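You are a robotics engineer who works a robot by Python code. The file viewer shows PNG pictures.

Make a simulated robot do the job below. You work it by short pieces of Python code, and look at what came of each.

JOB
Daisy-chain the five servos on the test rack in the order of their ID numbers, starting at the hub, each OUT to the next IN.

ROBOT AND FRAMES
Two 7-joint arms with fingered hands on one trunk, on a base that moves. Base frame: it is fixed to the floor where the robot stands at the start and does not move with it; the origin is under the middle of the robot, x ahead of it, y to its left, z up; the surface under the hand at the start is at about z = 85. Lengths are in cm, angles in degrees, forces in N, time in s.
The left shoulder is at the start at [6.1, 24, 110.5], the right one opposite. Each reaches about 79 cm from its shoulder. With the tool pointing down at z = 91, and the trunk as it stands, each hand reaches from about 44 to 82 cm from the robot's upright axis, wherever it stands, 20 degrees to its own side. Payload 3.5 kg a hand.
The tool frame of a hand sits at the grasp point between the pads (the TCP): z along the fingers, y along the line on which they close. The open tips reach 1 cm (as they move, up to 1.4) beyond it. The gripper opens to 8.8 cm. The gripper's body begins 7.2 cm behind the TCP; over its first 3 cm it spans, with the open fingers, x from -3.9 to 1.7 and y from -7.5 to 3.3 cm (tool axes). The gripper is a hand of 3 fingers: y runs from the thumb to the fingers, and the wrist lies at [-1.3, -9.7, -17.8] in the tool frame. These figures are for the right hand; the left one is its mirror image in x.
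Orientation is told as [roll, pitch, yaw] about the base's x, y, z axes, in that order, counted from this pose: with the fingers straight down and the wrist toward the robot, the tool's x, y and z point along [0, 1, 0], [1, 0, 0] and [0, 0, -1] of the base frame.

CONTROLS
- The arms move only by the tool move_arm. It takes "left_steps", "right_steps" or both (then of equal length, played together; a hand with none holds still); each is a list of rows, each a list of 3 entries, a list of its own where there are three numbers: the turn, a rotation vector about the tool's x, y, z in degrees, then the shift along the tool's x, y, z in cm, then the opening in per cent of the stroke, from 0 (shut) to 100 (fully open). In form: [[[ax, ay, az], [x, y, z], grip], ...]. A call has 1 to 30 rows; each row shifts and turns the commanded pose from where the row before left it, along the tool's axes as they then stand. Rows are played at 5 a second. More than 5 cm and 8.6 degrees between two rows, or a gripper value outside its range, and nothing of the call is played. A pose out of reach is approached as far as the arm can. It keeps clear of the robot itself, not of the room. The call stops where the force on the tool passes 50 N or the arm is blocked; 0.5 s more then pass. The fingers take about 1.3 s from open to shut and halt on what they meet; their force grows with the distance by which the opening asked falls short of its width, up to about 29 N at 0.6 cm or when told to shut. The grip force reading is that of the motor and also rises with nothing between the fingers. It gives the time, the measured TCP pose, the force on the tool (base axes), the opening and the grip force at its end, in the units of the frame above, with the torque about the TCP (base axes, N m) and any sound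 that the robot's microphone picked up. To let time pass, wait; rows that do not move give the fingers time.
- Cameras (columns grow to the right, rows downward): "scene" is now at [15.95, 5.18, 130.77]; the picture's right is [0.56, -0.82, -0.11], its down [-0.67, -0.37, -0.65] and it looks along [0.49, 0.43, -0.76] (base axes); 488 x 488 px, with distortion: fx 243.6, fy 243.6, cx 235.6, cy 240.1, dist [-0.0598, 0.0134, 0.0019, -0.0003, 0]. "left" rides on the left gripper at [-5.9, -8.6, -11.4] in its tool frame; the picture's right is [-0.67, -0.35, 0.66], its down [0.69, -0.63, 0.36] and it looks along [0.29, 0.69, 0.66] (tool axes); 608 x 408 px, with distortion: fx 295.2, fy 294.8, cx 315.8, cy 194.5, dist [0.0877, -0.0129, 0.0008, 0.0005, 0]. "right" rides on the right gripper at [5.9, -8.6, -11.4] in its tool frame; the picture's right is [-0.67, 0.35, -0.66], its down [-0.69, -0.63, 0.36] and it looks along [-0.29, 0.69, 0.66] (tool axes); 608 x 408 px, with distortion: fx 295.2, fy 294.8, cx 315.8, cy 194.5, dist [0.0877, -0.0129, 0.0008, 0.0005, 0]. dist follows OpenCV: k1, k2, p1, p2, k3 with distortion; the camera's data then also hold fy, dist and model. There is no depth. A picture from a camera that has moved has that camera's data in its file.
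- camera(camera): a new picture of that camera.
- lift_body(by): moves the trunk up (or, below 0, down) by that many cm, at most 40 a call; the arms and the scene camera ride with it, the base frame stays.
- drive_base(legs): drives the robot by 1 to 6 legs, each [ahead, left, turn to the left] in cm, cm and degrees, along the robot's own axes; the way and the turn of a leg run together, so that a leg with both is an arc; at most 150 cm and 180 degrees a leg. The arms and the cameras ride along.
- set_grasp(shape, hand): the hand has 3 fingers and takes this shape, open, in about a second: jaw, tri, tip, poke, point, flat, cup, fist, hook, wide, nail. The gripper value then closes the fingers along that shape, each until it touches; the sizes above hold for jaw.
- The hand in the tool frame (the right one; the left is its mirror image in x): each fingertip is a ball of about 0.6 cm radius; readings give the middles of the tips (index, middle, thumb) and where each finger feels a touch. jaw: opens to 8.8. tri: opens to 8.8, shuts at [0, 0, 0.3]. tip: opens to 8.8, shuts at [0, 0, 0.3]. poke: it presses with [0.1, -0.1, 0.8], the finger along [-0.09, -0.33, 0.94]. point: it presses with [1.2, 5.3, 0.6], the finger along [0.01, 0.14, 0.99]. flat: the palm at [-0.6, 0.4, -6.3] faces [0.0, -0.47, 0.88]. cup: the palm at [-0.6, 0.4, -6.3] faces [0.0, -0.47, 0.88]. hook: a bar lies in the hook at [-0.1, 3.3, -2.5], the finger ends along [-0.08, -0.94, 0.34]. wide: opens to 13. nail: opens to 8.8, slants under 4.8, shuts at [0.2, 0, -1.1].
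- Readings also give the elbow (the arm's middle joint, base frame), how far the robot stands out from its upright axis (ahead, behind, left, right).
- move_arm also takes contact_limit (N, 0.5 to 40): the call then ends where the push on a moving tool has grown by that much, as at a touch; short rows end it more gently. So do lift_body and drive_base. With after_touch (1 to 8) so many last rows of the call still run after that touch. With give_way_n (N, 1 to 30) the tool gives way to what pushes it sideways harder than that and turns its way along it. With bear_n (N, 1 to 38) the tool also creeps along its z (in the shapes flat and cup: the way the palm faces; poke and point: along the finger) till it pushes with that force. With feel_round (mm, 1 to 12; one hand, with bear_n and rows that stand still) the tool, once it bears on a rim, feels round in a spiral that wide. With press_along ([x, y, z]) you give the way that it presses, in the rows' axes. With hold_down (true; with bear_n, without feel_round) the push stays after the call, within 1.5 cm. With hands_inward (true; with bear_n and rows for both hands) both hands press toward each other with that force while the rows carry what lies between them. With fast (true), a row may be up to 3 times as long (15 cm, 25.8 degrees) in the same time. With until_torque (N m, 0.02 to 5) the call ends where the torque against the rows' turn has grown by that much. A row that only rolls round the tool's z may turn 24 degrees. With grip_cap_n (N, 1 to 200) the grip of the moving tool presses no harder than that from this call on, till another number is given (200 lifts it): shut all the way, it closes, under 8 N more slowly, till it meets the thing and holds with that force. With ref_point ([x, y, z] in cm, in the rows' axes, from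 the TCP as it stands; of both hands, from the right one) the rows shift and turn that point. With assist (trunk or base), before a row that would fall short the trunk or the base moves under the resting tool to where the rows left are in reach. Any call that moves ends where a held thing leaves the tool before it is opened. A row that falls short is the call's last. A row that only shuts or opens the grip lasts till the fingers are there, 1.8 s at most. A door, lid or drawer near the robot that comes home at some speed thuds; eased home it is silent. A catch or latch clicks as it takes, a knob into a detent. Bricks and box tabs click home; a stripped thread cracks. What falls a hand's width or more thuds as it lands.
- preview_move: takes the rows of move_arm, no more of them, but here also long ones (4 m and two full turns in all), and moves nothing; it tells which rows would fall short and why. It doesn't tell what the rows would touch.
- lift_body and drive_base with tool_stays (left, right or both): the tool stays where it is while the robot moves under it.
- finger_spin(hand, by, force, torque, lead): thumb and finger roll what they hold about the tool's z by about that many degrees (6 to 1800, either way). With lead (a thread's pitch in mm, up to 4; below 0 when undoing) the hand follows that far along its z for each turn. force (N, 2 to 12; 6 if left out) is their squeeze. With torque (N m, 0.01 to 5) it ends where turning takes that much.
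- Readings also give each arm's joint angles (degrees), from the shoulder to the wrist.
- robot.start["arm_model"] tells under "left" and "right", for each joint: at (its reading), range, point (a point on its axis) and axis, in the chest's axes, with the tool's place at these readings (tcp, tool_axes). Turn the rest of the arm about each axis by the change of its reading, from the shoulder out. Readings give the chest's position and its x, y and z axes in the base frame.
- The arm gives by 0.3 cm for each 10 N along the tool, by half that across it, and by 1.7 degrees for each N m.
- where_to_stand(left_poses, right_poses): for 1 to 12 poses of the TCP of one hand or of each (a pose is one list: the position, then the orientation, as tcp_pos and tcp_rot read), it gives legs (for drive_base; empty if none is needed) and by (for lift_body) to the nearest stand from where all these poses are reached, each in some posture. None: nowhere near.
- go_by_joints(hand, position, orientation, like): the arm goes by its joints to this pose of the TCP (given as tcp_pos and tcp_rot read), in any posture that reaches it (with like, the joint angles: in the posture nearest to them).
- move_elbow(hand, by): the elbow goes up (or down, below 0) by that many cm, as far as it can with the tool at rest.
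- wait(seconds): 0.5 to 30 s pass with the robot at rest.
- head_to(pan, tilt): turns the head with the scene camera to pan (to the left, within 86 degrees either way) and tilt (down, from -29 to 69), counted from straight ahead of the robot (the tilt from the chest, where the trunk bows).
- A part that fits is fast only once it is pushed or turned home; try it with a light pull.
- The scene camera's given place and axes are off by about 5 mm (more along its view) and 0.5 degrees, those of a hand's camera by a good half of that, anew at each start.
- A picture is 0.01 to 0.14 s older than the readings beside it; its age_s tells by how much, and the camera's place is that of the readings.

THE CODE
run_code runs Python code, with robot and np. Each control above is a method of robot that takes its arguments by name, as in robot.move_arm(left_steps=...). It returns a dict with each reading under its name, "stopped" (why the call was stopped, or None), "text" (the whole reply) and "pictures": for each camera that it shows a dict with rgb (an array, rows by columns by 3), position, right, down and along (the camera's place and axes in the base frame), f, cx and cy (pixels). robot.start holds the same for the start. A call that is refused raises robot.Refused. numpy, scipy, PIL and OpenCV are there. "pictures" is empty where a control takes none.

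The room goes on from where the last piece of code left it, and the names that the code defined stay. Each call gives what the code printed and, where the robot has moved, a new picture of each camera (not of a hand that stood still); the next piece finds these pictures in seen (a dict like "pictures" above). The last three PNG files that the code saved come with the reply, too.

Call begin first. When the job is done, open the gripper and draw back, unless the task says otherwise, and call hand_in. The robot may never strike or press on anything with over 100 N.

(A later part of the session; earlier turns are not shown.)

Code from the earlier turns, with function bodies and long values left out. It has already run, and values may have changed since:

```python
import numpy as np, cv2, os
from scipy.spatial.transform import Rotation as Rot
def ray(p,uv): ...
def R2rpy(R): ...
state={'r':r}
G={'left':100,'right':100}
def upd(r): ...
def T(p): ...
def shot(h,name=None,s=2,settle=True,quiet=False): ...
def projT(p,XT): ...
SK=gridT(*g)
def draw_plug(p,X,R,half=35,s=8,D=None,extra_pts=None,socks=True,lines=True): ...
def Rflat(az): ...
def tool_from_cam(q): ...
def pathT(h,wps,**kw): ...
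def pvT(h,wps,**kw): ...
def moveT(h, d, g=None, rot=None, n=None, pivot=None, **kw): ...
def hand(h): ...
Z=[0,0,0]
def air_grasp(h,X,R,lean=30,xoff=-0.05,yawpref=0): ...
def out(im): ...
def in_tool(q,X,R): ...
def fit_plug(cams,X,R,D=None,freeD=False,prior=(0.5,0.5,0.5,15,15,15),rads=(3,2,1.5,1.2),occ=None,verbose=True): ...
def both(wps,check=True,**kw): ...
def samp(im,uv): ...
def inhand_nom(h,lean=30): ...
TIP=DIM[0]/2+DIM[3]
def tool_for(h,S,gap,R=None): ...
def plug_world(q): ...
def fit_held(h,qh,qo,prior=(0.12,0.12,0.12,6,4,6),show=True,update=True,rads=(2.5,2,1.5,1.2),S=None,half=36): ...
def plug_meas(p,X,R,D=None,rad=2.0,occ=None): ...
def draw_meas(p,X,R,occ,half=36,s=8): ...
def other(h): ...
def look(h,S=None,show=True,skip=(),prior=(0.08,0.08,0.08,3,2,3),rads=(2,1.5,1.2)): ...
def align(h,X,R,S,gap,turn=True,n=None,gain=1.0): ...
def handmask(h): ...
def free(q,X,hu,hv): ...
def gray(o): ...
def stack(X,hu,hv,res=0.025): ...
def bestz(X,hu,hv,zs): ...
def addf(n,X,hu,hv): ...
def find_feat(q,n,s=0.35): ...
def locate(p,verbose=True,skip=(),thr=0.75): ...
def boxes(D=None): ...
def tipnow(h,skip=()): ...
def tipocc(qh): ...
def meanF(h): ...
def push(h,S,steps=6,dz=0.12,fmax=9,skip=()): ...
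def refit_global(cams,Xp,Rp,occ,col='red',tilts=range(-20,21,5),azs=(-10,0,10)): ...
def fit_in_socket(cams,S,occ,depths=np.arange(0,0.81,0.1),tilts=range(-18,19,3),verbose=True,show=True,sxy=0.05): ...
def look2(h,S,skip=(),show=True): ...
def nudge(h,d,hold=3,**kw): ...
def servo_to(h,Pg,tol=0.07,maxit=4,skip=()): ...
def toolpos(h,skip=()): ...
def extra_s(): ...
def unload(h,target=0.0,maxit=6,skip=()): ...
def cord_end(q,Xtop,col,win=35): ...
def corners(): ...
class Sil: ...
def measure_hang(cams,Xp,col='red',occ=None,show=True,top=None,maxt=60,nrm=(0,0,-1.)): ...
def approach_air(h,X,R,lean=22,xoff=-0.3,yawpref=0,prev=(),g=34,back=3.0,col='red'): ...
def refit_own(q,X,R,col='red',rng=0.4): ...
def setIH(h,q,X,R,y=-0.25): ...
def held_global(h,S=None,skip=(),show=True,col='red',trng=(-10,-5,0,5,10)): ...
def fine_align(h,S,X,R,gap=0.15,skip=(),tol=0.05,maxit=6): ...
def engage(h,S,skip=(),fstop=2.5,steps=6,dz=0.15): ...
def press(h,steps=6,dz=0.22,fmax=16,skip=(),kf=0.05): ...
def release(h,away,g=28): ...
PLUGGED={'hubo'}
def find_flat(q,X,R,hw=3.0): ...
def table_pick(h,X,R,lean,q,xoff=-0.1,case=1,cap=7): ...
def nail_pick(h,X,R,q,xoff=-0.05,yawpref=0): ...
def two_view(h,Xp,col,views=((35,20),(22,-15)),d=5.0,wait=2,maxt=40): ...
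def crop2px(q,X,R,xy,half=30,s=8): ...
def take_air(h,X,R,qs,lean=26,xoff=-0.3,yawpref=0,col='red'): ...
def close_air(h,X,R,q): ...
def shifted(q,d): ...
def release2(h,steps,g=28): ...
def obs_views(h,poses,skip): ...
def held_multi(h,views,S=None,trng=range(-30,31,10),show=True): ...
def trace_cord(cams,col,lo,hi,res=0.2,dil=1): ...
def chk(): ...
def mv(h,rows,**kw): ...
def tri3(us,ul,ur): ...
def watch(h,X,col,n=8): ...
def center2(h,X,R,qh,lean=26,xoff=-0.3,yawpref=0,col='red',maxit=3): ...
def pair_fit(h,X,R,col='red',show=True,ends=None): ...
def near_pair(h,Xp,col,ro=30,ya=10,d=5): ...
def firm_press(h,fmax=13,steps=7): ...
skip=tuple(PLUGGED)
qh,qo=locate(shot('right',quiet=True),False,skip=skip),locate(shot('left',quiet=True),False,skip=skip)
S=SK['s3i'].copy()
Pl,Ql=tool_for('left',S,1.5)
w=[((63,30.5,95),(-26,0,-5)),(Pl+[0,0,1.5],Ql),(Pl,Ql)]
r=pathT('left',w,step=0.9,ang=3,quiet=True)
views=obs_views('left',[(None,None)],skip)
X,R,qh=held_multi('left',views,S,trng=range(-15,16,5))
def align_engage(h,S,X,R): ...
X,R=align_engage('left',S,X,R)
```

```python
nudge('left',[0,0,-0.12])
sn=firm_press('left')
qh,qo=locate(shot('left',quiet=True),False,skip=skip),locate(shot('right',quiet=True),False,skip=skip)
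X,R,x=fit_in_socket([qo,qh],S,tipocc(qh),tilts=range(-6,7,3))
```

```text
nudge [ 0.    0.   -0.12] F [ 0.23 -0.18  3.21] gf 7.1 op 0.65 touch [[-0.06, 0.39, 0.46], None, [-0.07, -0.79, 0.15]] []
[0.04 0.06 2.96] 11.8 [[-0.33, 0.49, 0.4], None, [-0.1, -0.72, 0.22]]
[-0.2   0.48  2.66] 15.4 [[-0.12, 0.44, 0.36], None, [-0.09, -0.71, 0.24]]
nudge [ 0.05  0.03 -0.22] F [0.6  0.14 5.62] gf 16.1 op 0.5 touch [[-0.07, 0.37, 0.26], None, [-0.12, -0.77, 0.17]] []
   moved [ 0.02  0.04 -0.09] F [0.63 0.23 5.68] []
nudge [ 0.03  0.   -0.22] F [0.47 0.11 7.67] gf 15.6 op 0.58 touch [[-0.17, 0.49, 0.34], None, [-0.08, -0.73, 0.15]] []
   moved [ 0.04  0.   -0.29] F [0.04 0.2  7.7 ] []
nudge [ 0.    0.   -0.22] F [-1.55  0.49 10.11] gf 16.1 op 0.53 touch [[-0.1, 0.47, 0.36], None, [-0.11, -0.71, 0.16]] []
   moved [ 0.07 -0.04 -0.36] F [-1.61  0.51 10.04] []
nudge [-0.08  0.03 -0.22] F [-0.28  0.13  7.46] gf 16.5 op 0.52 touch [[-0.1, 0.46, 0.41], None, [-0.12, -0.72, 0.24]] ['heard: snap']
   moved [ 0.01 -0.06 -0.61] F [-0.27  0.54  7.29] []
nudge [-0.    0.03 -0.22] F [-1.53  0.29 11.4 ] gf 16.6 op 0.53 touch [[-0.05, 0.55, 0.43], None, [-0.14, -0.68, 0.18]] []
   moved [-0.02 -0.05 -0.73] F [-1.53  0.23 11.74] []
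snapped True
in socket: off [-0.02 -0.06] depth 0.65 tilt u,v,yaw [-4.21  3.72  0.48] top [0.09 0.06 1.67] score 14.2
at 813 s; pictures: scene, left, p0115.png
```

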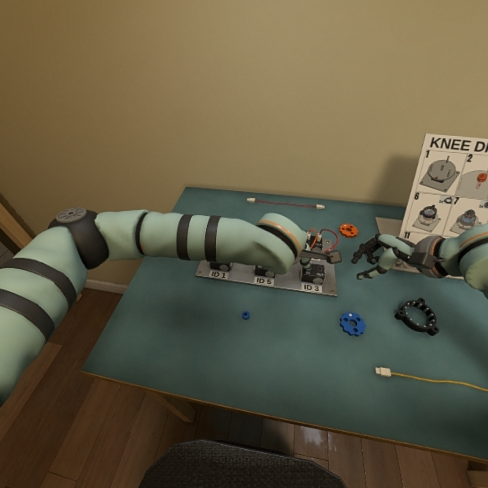

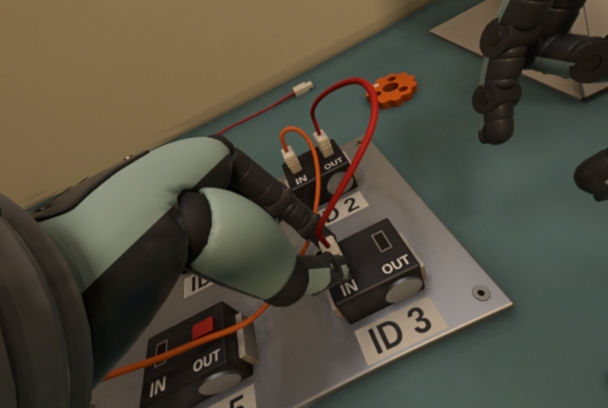

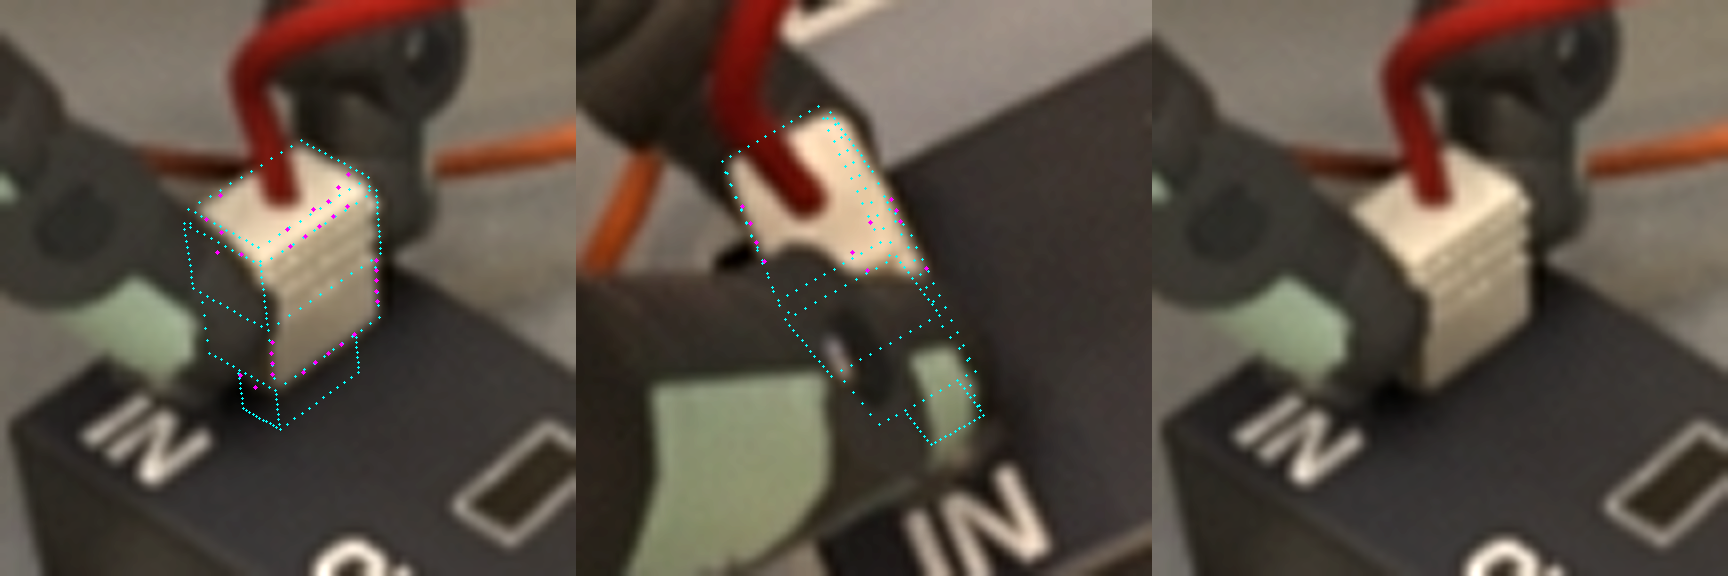

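```python
release2('left',[[0,1.5,1.2],[0,2.5,4]])
PLUGGED.add('s3i');skip=tuple(PLUGGED)
w=[((59,38,100),(-25,0,-10))];pathT('left',w,step=2.5,ang=6,quiet=True)
ql,qr=locate(shot('left',quiet=True),skip=skip),locate(shot('right',quiet=True),skip=skip)
X,R,x=fit_in_socket([qr,ql],S,tipocc(qr),tilts=range(-6,7,3))
```

```text
nudge [-0.02 -0.    0.46] F [ 1.37 -1.66  2.26] gf 15.8 op 0.44 touch [[-0.07, 0.46, 0.34], None, [0.0, -0.85, 0.22]] []
[]
[0.2, -0.2, -0.7] [] None
[0.7, 0.1, 0.2] [] None
left T [60.59 31.74 95.07] rpy [-23.4  -1.1   1.9] F [ 0.69 -0.16  0.2 ] M [-0.01 -0.04 -0.01] op 2.64 gf 0.0 tips [[0.04, 1.93, 0.33], [-0.01, -1.92, 0.24]] stop None []
located 389 14 rms 0.03 d [ 0.01 -0.04 -0.03] [-0.06 -0.01  0.03]
located 390 15 rms 0.05 d [ 0.1  -0.02  0.03] [-0.01 -0.06 -0.05]
in socket: off [0.03 0.03] depth 0.71 tilt u,v,yaw [ 0.57 -1.01 -0.64] top [0.   0.01 1.62] score 15.1
at 821 s; pictures: scene, left, p0116.png
```

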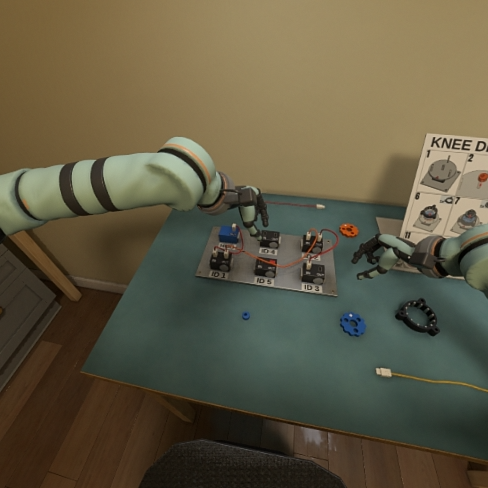

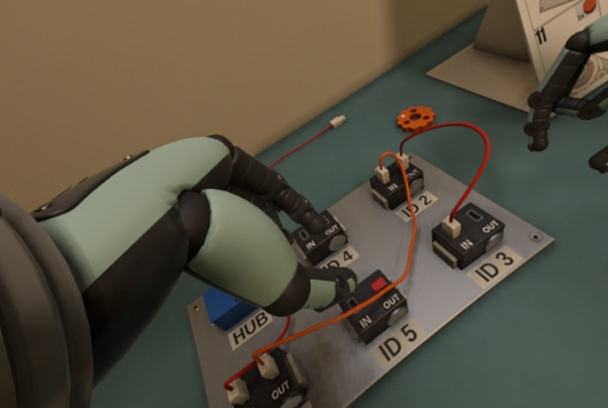

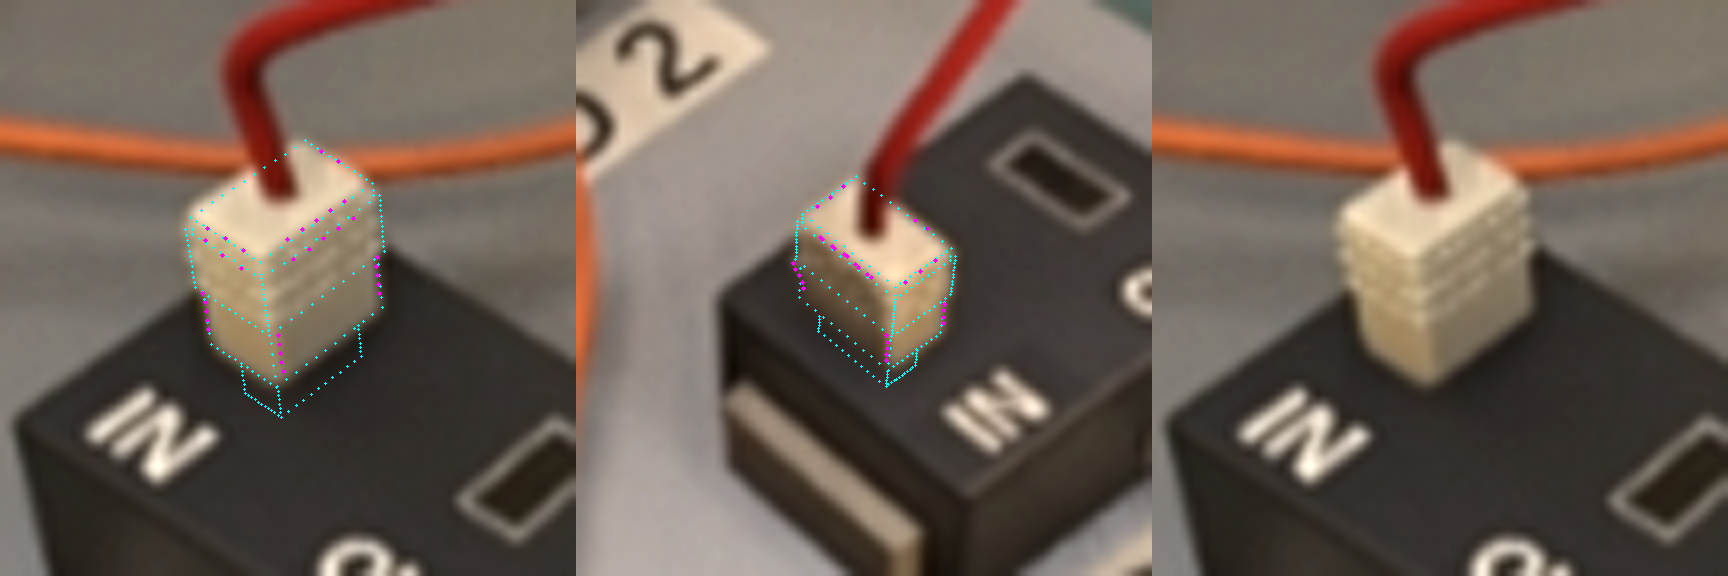

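```python
pathT('left',[((58,52,104),(-25,0,-20))],step=2.5,ang=6,quiet=True,g=34)
pathT('right',[((56,15,101),(25,0,5))],step=2.5,ang=6,quiet=True)
upd(robot.move_elbow(hand='right',by=10));print(T(state['r']['right_elbow']),state['r']['right_joint angles'])
upd(robot.head_to(pan=-30,tilt=50))
Xy=np.array([41.5,-13.7,85.46])
for ya in (0,-10):
    w=[((50,0,102),(10,0,ya)),((42,-15,98),(0,0,ya)),((41.5,-15.5,92),(0,0,ya)),((41.5,-13.7,84.6),(0,0,ya))];print(pvT('right',w))
```

```text
[ 28.88 -16.49 112.34] [53.2, 84.0, -30.1, 126.6, 96.6, -68.4, 82.4]
['every row is in reach']
['every row is in reach']
at 827 s; pictures: scene, right, left
```

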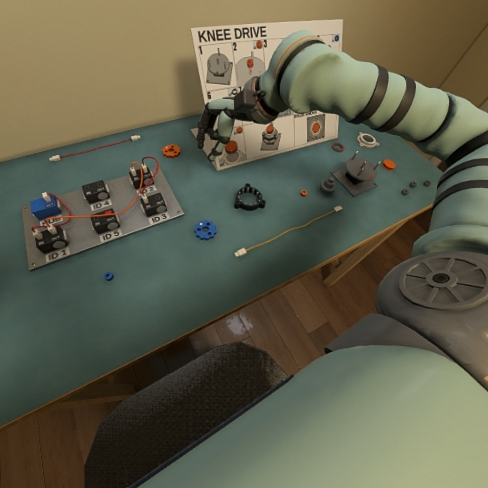

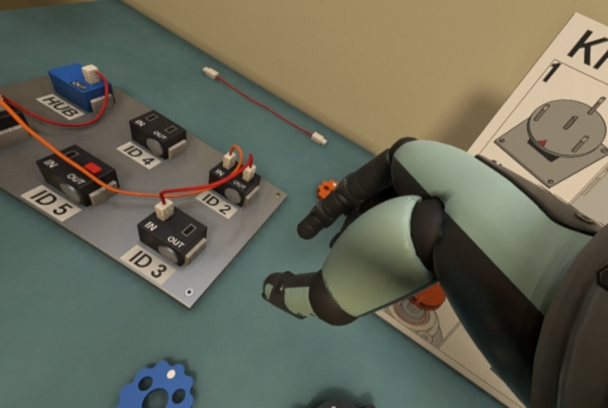

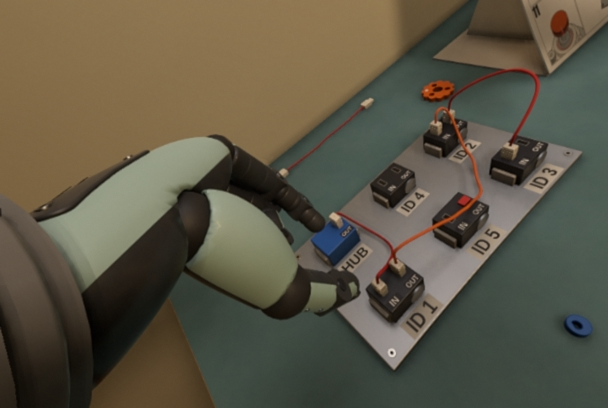

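```python
pathT('right',[((50,0,102),(10,0,0))],step=2.5,ang=6,quiet=True)
upd(robot.set_grasp(shape='nail',hand='right'));G['right']=100;mv('right',[[Z,Z,25]]*2)
pathT('right',[((42,-14,98),(0,0,0)),((41.5,-15.5,92),(0,0,0))],step=2.5,ang=6,quiet=True);hand('right');print(state['r']['right_joint angles'])
q=locate(shot('right',quiet=True),skip=skip);print(projT(q,Xy))
X,R=find_flat(q,Xy,Rflat(-90),hw=2.0);out(draw_plug(q,X,R,half=45))
```

```text
right T [ 41.48 -15.41  92.04] rpy [ 0.3  0.2 -0.1] F [-0.56 -0.32 -0.2 ] M [-0.03  0.01  0.  ] op 2.25 gf 0.0 tips [[0.16, 1.67, -1.12], [0.25, -1.78, -1.12]] stop None []
[56.3, 135.9, -86.0, 126.4, 114.6, -13.6, -0.4]
nothing seen
[[217.  260.3]]
blob [ 41.23 -13.77]
plug [ 41.25 -13.64  85.46] nose [-0.01 -1.    0.  ] wide [ 1.   -0.01  0.  ] n [51] medres 0.13 sd [0.01 0.01 0.01 0.2  0.2  0.68]
at 835 s; pictures: scene, right, p0117.png
```

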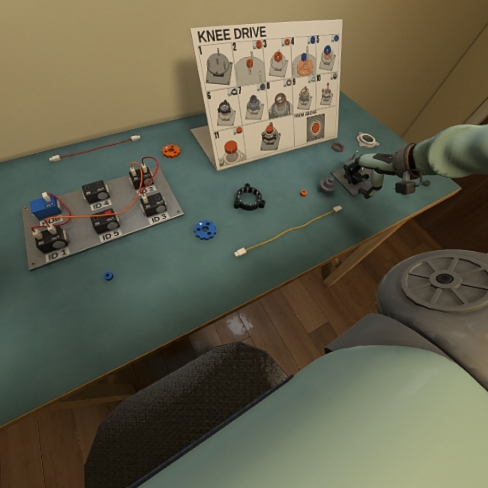

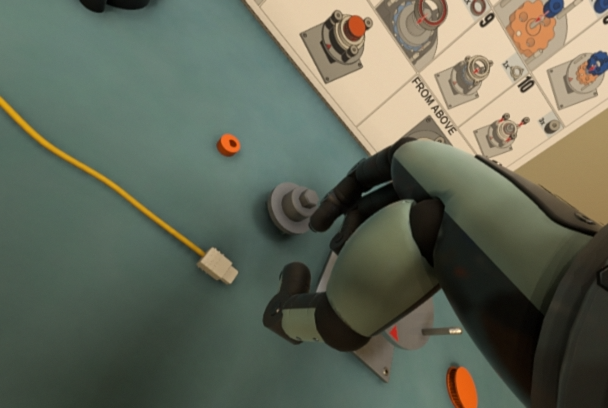

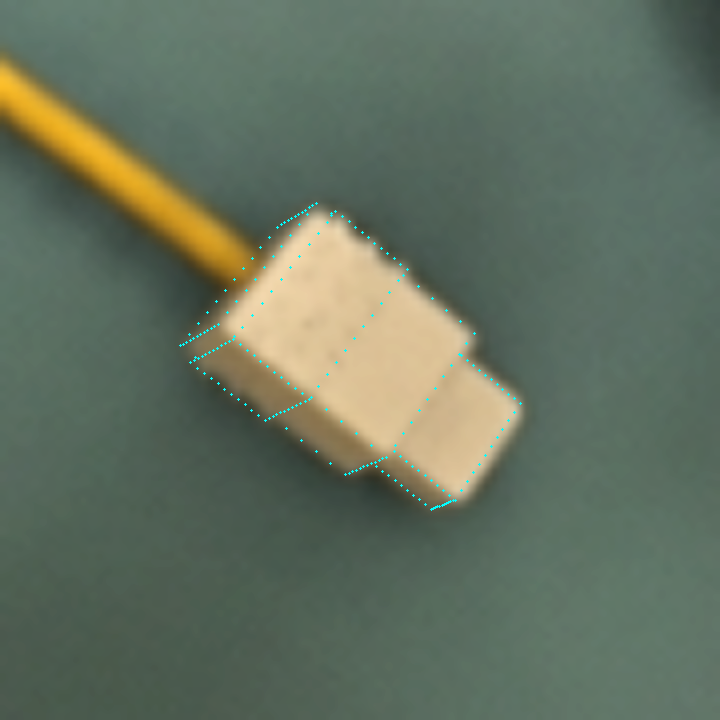

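```python
ok=nail_pick('right',X,R,q);print(ok,state['r']['right_joint angles'])
```

```text
to go [-0.1  -0.14 -1.02]
plug [ 41.2  -13.58  85.46] nose [-0.01 -1.    0.  ] wide [ 1.   -0.01  0.  ] n [36] medres 0.13 sd [0.01 0.01 0.01 0.2  0.2  0.72] 
to go [-0.01 -0.08 -0.04]
right T [ 41.45 -13.66  84.5 ] rpy [-0.2  0.1 -0.5] F [-0.61 -0.19  2.3 ] M [ 0.01 -0.05  0.  ] op 2.25 gf 0.1 tips [[0.16, 1.67, -1.12], [0.08, -1.85, -1.19]] stop None ['left_mean force: [-0.02, -0.19, -0.02]', 'right_mean force: [0.14, -0.24, 1.59]', 'right_touch: [[0.38, 1.43, -0.49], -, -]']
right T [ 41.43 -13.63  84.48] rpy [-0.2  0.1 -0.5] F [0.81 0.43 2.9 ] M [ 0.01 -0.01  0.02] op 0.86 gf 4.7 tips [[0.33, 0.87, -1.04], [0.22, -1.34, -1.21]] stop None ['left_mean force: [0.06, -0.1, -0.09]', 'right_mean force: [0.19, -0.01, 1.61]', 'right_touch: [[0.28, 0.56, -0.85], -, [0.17, -0.85, -1.14]]']
right T [ 41.25 -13.67  86.75] rpy [-0.3  0.2 -0.5] F [-0.45 -0.04 -0.5 ] M [0.   0.03 0.01] op 0.71 gf 5.1 tips [[0.31, 0.82, -1.0], [0.22, -1.34, -1.21]] stop None ['right_touch: [[0.17, 0.41, -1.02], -, [0.13, -0.8, -1.11]]']
True [7.1, 134.4, -55.2, 127.4, 114.7, 15.4, -6.1]
at 845 s; pictures: scene, right
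```

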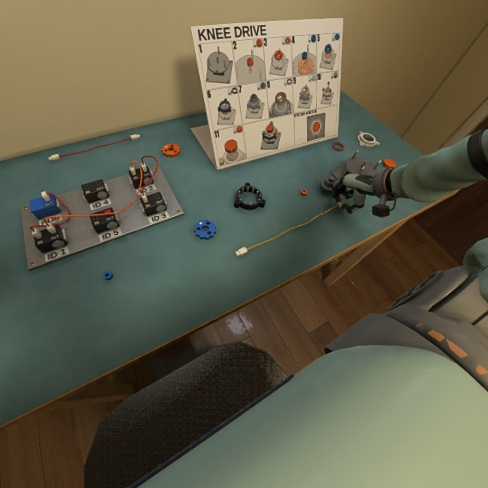

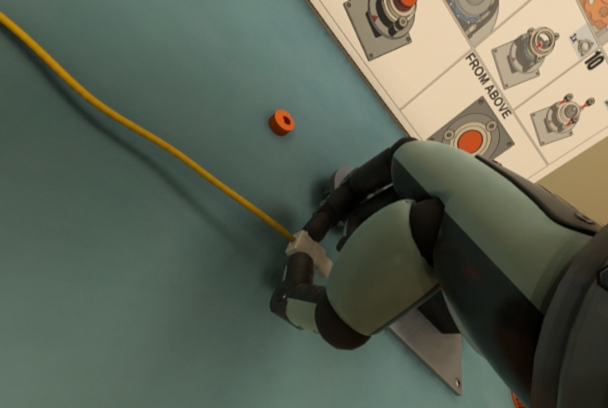

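```python
w=[((41.5,-10,94),(10,0,3)),((42,-3,102),(22,0,10)),((43,6,109),(25,0,22)),((45,12,115),(22,0,26)),((50,21,121),(17,0,22)),((60,35,123),(15,0,5))]
t=pvT('right',w);print(t)
if 'every row' in t[0]:
    r=pathT('right',w,step=1.2,ang=4,quiet=True);hand('right');print(T(state['r']['right_elbow']))
    upd(robot.head_to(pan=10,tilt=36));upd(robot.wait(seconds=5))
```

```text
['every row is in reach']
right T [ 59.96  34.76 123.26] rpy [15.2 -0.5  4.7] F [-0.59  0.13 -0.2 ] M [ 0.01  0.03 -0.01] op 0.7 gf 5.3 tips [[0.31, 0.82, -1.0], [0.17, -1.28, -1.09]] stop None ['right_touch: [[0.33, 0.41, -1.09], -, [0.18, -0.76, -1.1]]']
[ 41.82   2.85 129.04]
at 864 s; pictures: scene, right
```

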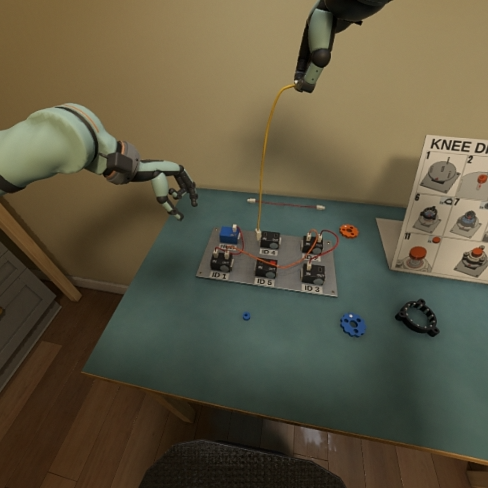

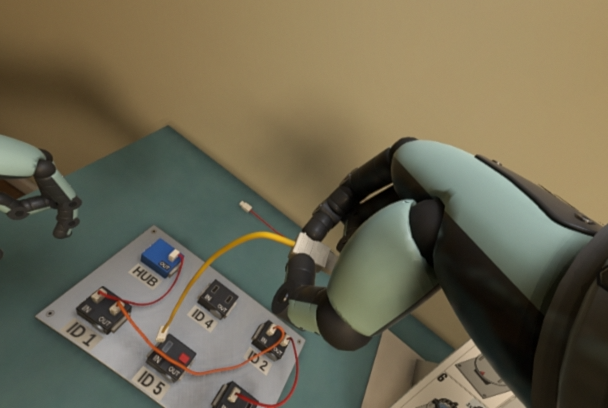

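```python
Xp=tri3((258,234),None,(162,335))
X,R,qs=near_pair('left',Xp,'yellow',ro=38,ya=25,d=6)
```

```text
[58.86 39.14 99.19] [array([1.9, 0.2]), array([-3.1, -2. ])]
located 399 8 rms 0.04 d [-0.05 -0.04 -0.  ] [-0.01 -0.04 -0.03]
located 400 7 rms 0.03 d [ 0.01  0.04 -0.03] [ 0.03 -0.04  0.04]
cord end [59.26 39.04 99.92] [array([-0.6, -0.3]), array([-0.2,  0.4])]
scores [14.95 14.65 13.93 13.61 12.71 12.68]
plug [59.25 38.93 98.83] nose [-0.04  0.03 -1.  ] wide [ 0.9   0.43 -0.02] n [35, 20] medres 0.14 sd [0.01 0.02 0.03 0.58 0.72 2.1 ] 
az 25.4 tilt 2.7 sil [0.79, 0.5]
at 870 s; pictures: scene, left, p0119.png
```

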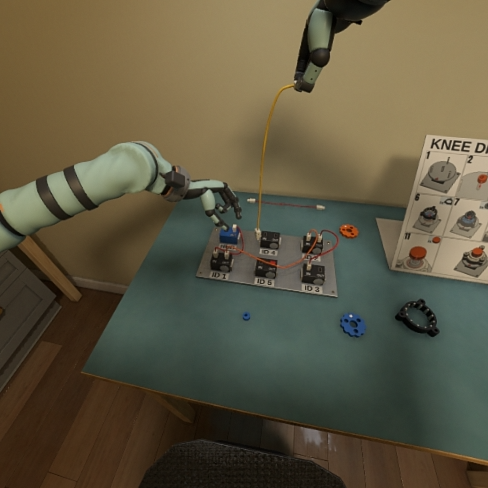

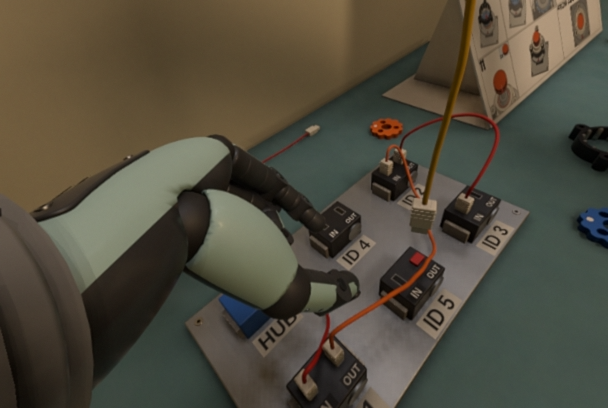

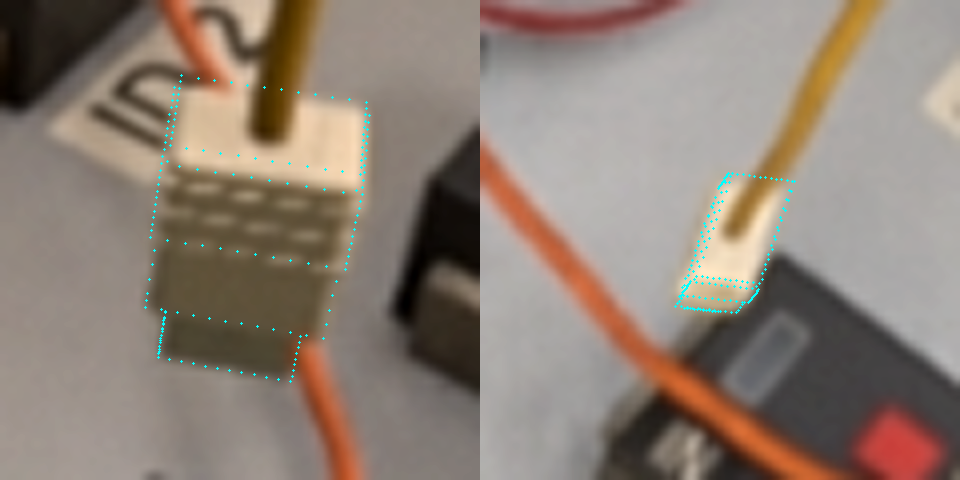

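```python
X=np.array([59.23,39.03,99.0])
Pg,Qg,ap=air_grasp('left',X,R,lean=26,xoff=-0.3);w=[(Pg-ap*3.5,Qg)];print(R2rpy(Qg),pvT('left',w+[(Pg,Qg)]))
pathT('left',w,step=1.5,ang=5,quiet=True);upd(robot.wait(seconds=2))
X,R,qh,qo=pair_fit('left',X,R,'yellow')
```

```text
[-23.47   1.08  25.41] ['every row is in reach']
cord end [59.14 38.89 99.51] [array([-0.4,  0. ]), array([0.2, 0.1])] [array([391.47, 215.71]), array([164. , 328.5])]
anchor [59.11 38.92 98.65] fit [59.12 38.88 98.68] score 6.2
at 875 s; pictures: scene, left, p0120.png
```

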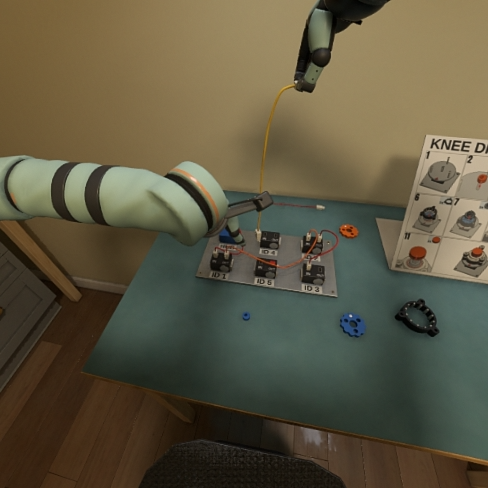

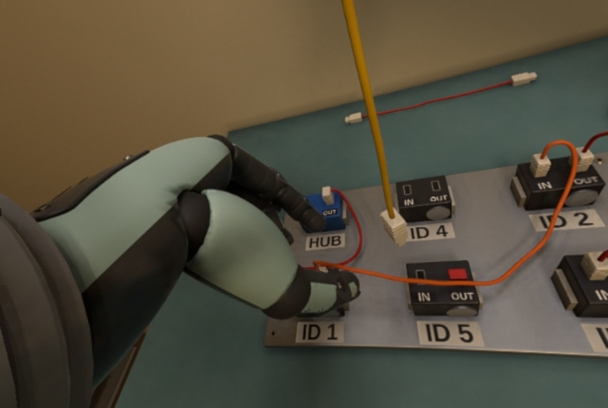

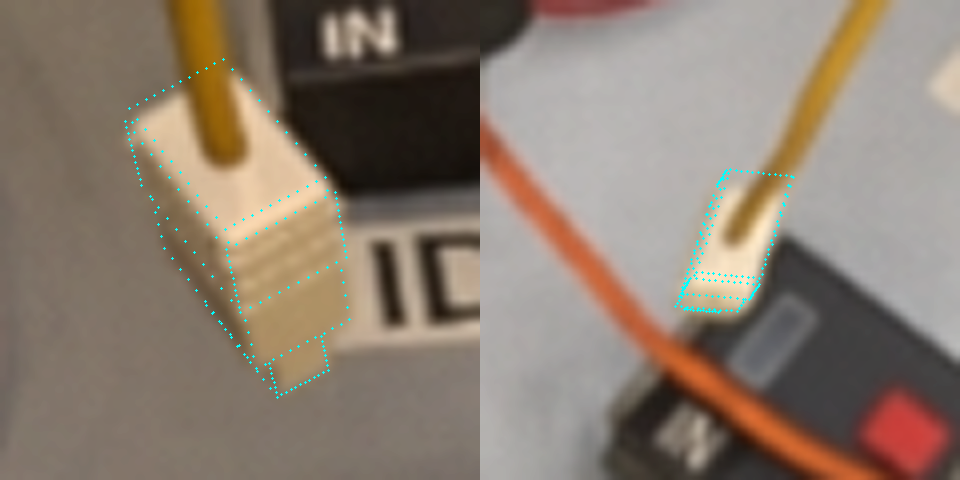

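```python
def own_fit(h,X,R,col,z):
    qh=locate(shot(h,quiet=True),False,skip=skip);e=cord_end(qh,X-R[:,0]*0.82,col,win=16)
    if e is not None:
        o,d=ray(qh,e);o=T(o);d=T(d);zt=z-R[2,0]*0.86;X=o+d*((zt-o[2])/d[2])+R[:,0]*0.86
    X2,R2,_=fit_plug([qh],X,R,prior=(0.06,0.06,0.01,1.5,1.5,3),occ=tipocc(qh),rads=(1.5,1.2),verbose=False);return X2,R2,qh
def center3(h,X,R,qh,col,z,lean=26,xoff=-0.3,yawpref=0,maxit=3):
    for it in range(maxit+1):
        Pg,Qg,ap=air_grasp(h,X,R,lean=lean,yawpref=yawpref,xoff=xoff)
        Pc,Qc=tool_from_cam(qh);d=Pg-Pc;rv=np.degrees(Rot.from_matrix(Qg@Qc.T).as_rotvec());print('to go',d,rv)
        dt=Qc.T@d
        if it==maxit or (it and abs(dt[0])<0.06 and abs(dt[1])<0.15 and abs(dt[2])<0.1): break
        moveT(h,d,n=max(2,int(np.linalg.norm(d)/0.8)+1,int(np.linalg.norm(rv)/5)+1),rot=rv if it==0 else None)
        upd(robot.wait(seconds=1));X,R,qh=own_fit(h,X,R,col,z)
    print('plug',X,'in tool',in_tool(qh,X,R)[0],'az',np.degrees(np.arctan2(R[1,1],R[0,1])))
    qo=locate(shot(other(h),quiet=True),False,skip=skip)
    out(np.hstack([draw_plug(qh,X,R,half=30),draw_plug(qo,X,R,half=30)]));return X,R,qh
X,R,qh=own_fit('left',X,R,'yellow',98.75);print(X)
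X,R,qh=center3('left',X,R,qh,'yellow',98.75)
```

```text
[59.08 38.88 98.75]
to go [ 1.48 -3.37 -0.39] [-0.65  1.4   0.87]
to go [-0.05  0.09  0.05] [-1.48  0.22  0.57]
to go [-0.16 -0.06  0.01] [-1.27  0.1  -0.5 ]
to go [0.14 0.03 0.02] [-2.46  2.08 -0.6 ]
plug [59.03 38.87 98.75] in tool [0.08 0.11 0.58] az 25.372863984954193
at 883 s; pictures: scene, left, p0121.png
```

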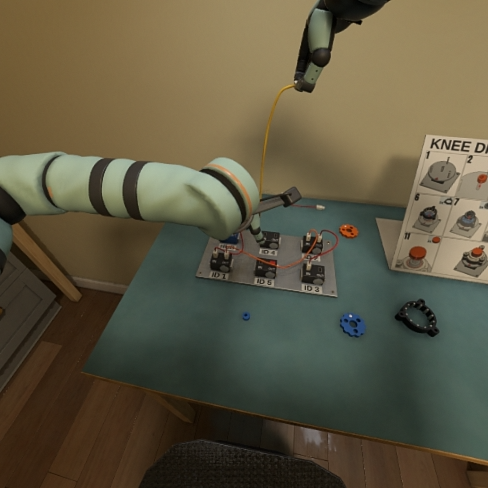

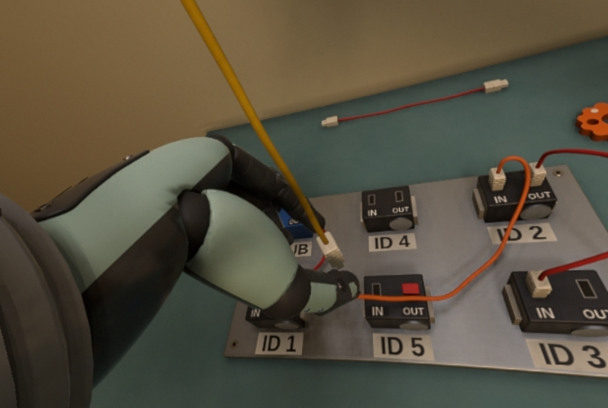

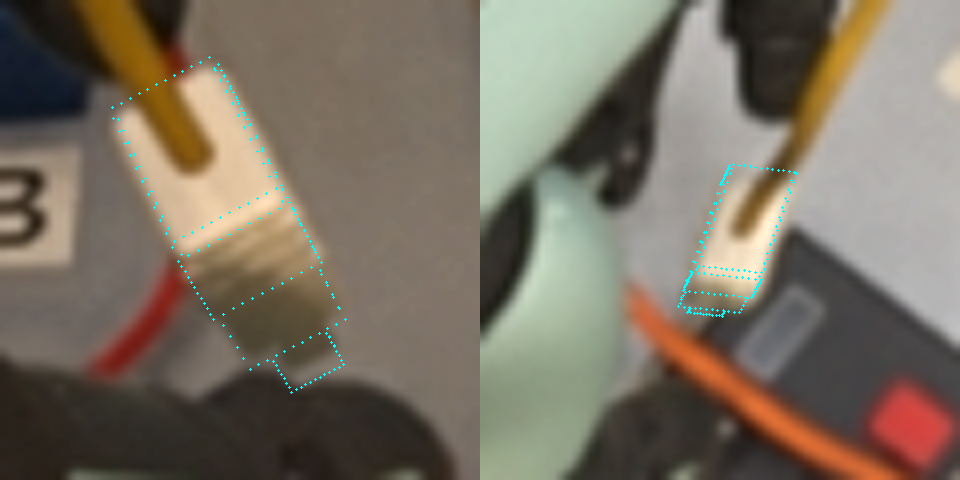

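```python
q=close_air('left',X,R,qh)
t=[a for a in state['r']['left_touch'] if a is not None]
if len(t)==2 and 1.0<abs(t[0][1]-t[1][1])<1.35:
    WS=[(((59.3,43,102),(-24,0,18)),((60,32,120),(18,0,3))),
        (((59.6,48,111),(-16,0,8)),((60,30,111),(25,0,0))),
        (((60,46,119),(-6,0,0)),((60,32,104),(34,0,0))),
        (((60,43,122.5),(0,0,0)),((60,34.5,102),(42,0,0)))]
    r=both(WS,step=1.0,ang=4)
```

```text
left T [58.85 38.95 99.21] rpy [-23.9   2.4  26.1] F [ 0.87  0.84 -0.3 ] M [-0.03  0.    0.03] op 0.89 gf 7.0 tips [[-0.12, 1.0, 0.26], [-0.01, -0.96, 0.19]] stop None ['left_mean force: [0.02, 0.16, 0.11]', 'left_touch: [[-0.05, 0.69, 0.32], -, [-0.12, -0.49, 0.23]]', 'right_mean force: [-0.26, -0.22, -0.05]', 'right_touch: [[0.18, 0.36, -1.17], -, [0.22, -0.81, -1.19]]']
touch gap 1.18 y 0.09999999999999998
left [ 60.04  43.05 122.64] [-0.1  0.1  0.2] op 0.93 gf 6.9 elbow [ 39.63  68.75 129.71] [[-0.11, 0.75, 0.3], None, [-0.14, -0.48, 0.16]]
right [ 60.45  34.44 101.97] [41.9 -0.3  0.1] op 0.76 gf 5.0 elbow [ 42.07  -5.77 111.26] [[0.25, 0.5, -1.14], None, [0.26, -0.84, -1.11]]
at 892 s; pictures: scene, right, left, p0122.png
```

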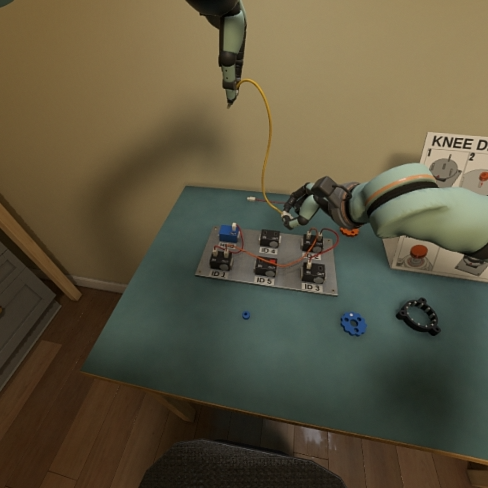

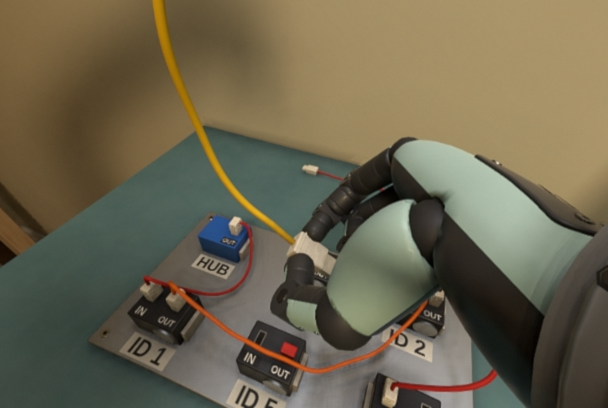

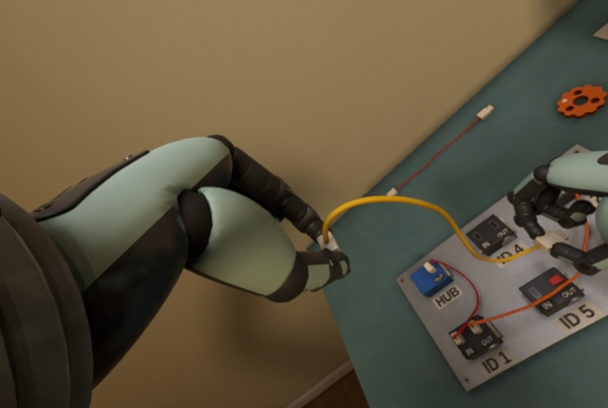

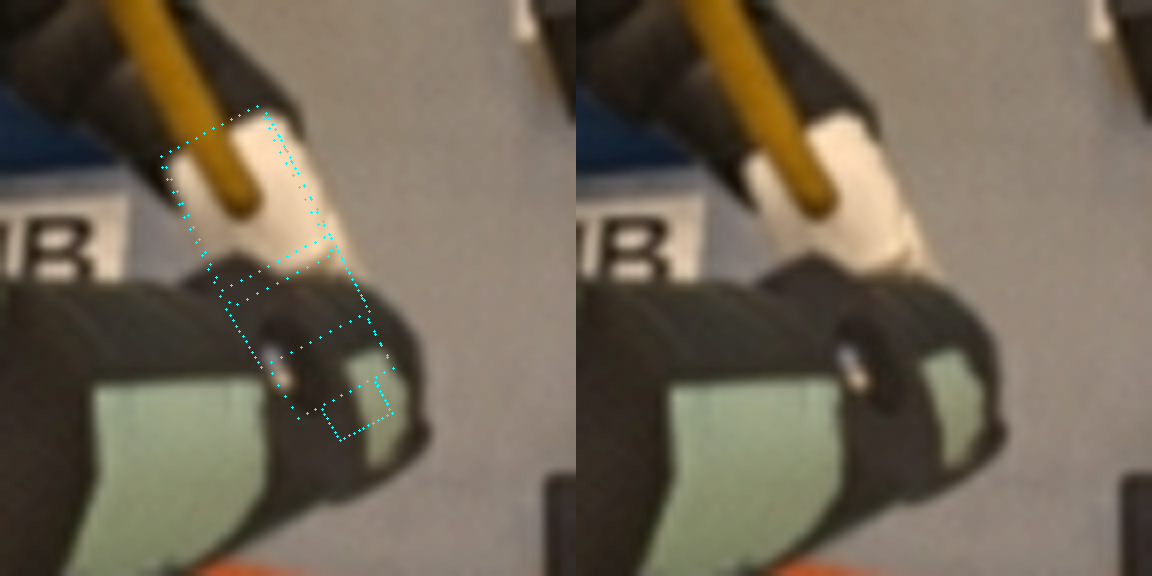

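```python
moveT('left',[0,0,1.0],n=3)
mv('right',[[Z,Z,45]]*3)
pathT('right',[((59.5,26,104),(30,0,10))],step=2,ang=5,quiet=True)
upd(robot.set_grasp(shape='tip',hand='right'));G['right']=100
mv('right',[[Z,Z,34]]*2);upd(robot.wait(seconds=6));hand('right');hand('left')
```

```text
right T [ 59.01  26.07 103.82] rpy [30.3  0.  10. ] F [0.35 0.08 0.1 ] M [ 0.01 -0.06  0.03] op 3.04 gf 0.0 tips [[0.04, 1.99, 0.28], [-0.04, -2.09, 0.26]] stop None ['left_mean force: [0.02, 0.05, -0.05]', 'left_touch: [[0.04, 0.63, 0.38], -, [0.07, -0.5, 0.17]]', 'right_mean force: [0.05, 0.01, 0.01]']
left T [ 59.98  42.85 123.71] rpy [-0.1  0.1  0.2] F [-0.8   0.42 -0.3 ] M [ 0.01 -0.01  0.02] op 0.88 gf 6.6 tips [[0.06, 1.0, 0.31], [-0.04, -0.99, 0.17]] stop None ['left_mean force: [0.02, 0.05, -0.05]', 'left_touch: [[0.04, 0.63, 0.38], -, [0.07, -0.5, 0.17]]', 'right_mean force: [0.05, 0.01, 0.01]']
at 906 s; pictures: scene, right, left
```

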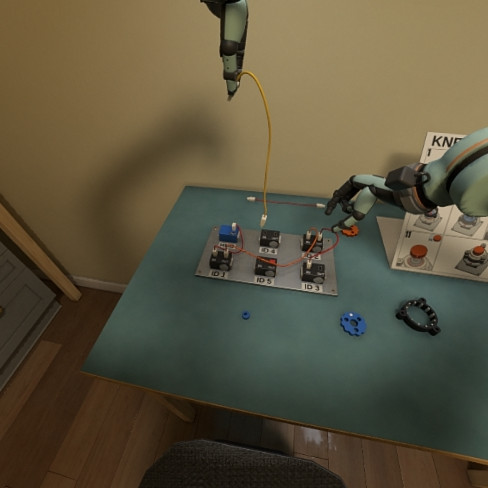

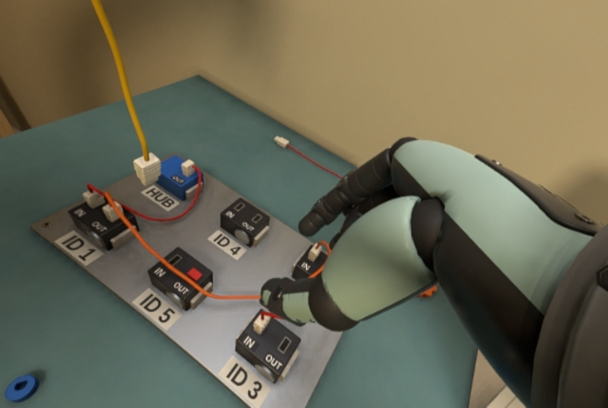

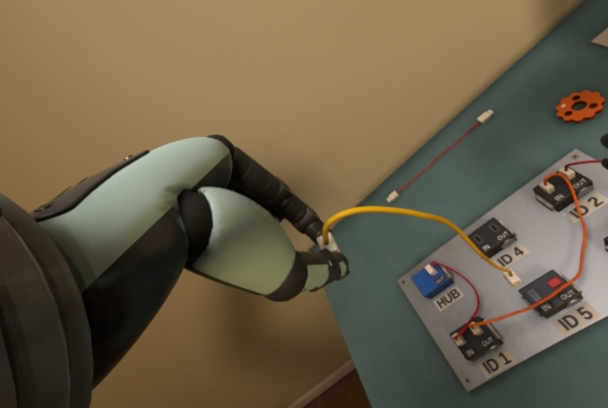

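```python
Xp=tri3((264,219),(513,279),(146,168))
X,R,qs=near_pair('right',Xp,'yellow',ro=40,ya=22,d=6)
```

```text
[ 59.83  38.13 101.47] [array([1.7, 1.8]), array([-3.1, -0.4]), array([-2.3, -3.7])]
located 412 11 rms 0.08 d [ 0.01  0.08 -0.09] [-0.06 -0.03  0.01]
located 413 9 rms 0.04 d [0.02 0.02 0.01] [-0.01  0.02 -0.01]
cord end [ 59.94  37.86 102.17] [array([ 0.3, -0.2]), array([0.2, 0.2])]
scores [13.47 13.32 13.05 12.81 12.79 12.03]
plug [ 59.96  38.07 101.19] nose [ 0.03  0.23 -0.97] wide [-1.    0.09 -0.01] n [37, 35] medres 0.12 sd [0.01 0.01 0.03 0.83 0.91 1.71] 
az 174.8 tilt 13.3 sil [0.77, 0.47]
at 910 s; pictures: scene, right, p0123.png
```

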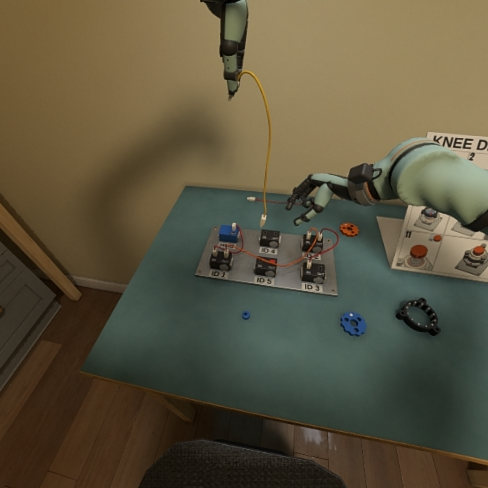

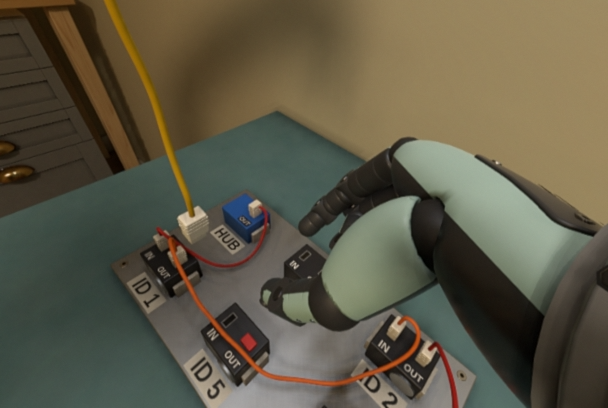

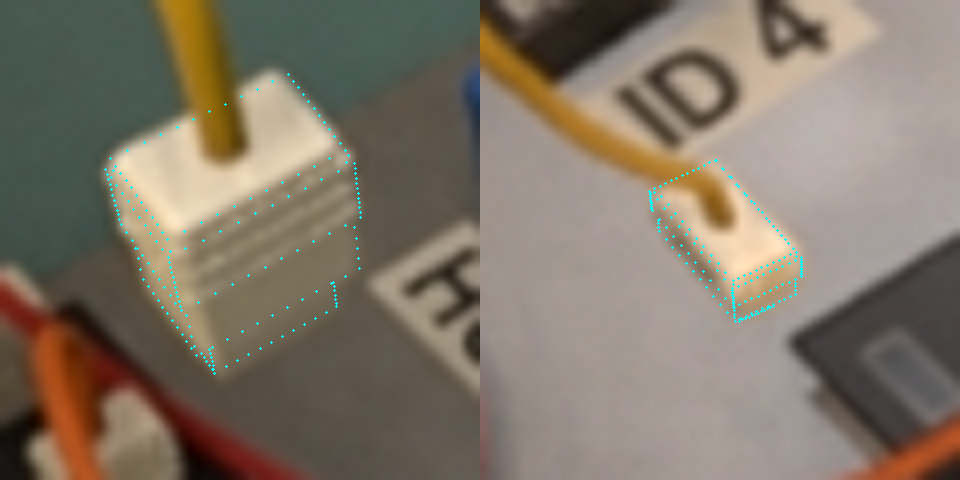

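```python
Pg,Qg,ap=air_grasp('right',X,R,lean=26,xoff=-0.3);w=[(Pg-ap*3.5,Qg)];print(R2rpy(Qg),pvT('right',w+[(Pg,Qg)]))
pathT('right',w,step=1.5,ang=5,quiet=True);upd(robot.wait(seconds=1.5))
X1,R1,qh,qo=pair_fit('right',X,R,'yellow',show=False)
zz=(X1[2]+101.25)/2
X,R,qh=own_fit('right',X1,R1,'yellow',zz);print(X)
X,R,qh=center3('right',X,R,qh,'yellow',zz)
```

```text
[39.32 -0.36 -5.22] ['every row is in reach']
cord end [ 59.99  38.02 102.13] [array([ 0.5, -0.2]), array([-0. ,  0.3])] [array([236.95, 216.05]), array([507.8, 274.6])]
anchor [ 60.01  38.22 101.3 ] fit [ 59.97  38.23 101.33] score 5.5
[ 59.99  38.25 101.29]
to go [0.41 3.36 0.75] [0.36 1.1  3.69]
to go [-0.16  0.18  0.09] [-0.13  0.8   0.04]
to go [-0.1  -0.02 -0.02] [ 0.94 -0.07 -1.  ]
plug [ 59.86  38.34 101.29] in tool [-0.15 -0.1   0.59] az 177.50096813701796
at 920 s; pictures: scene, right, p0124.png
```

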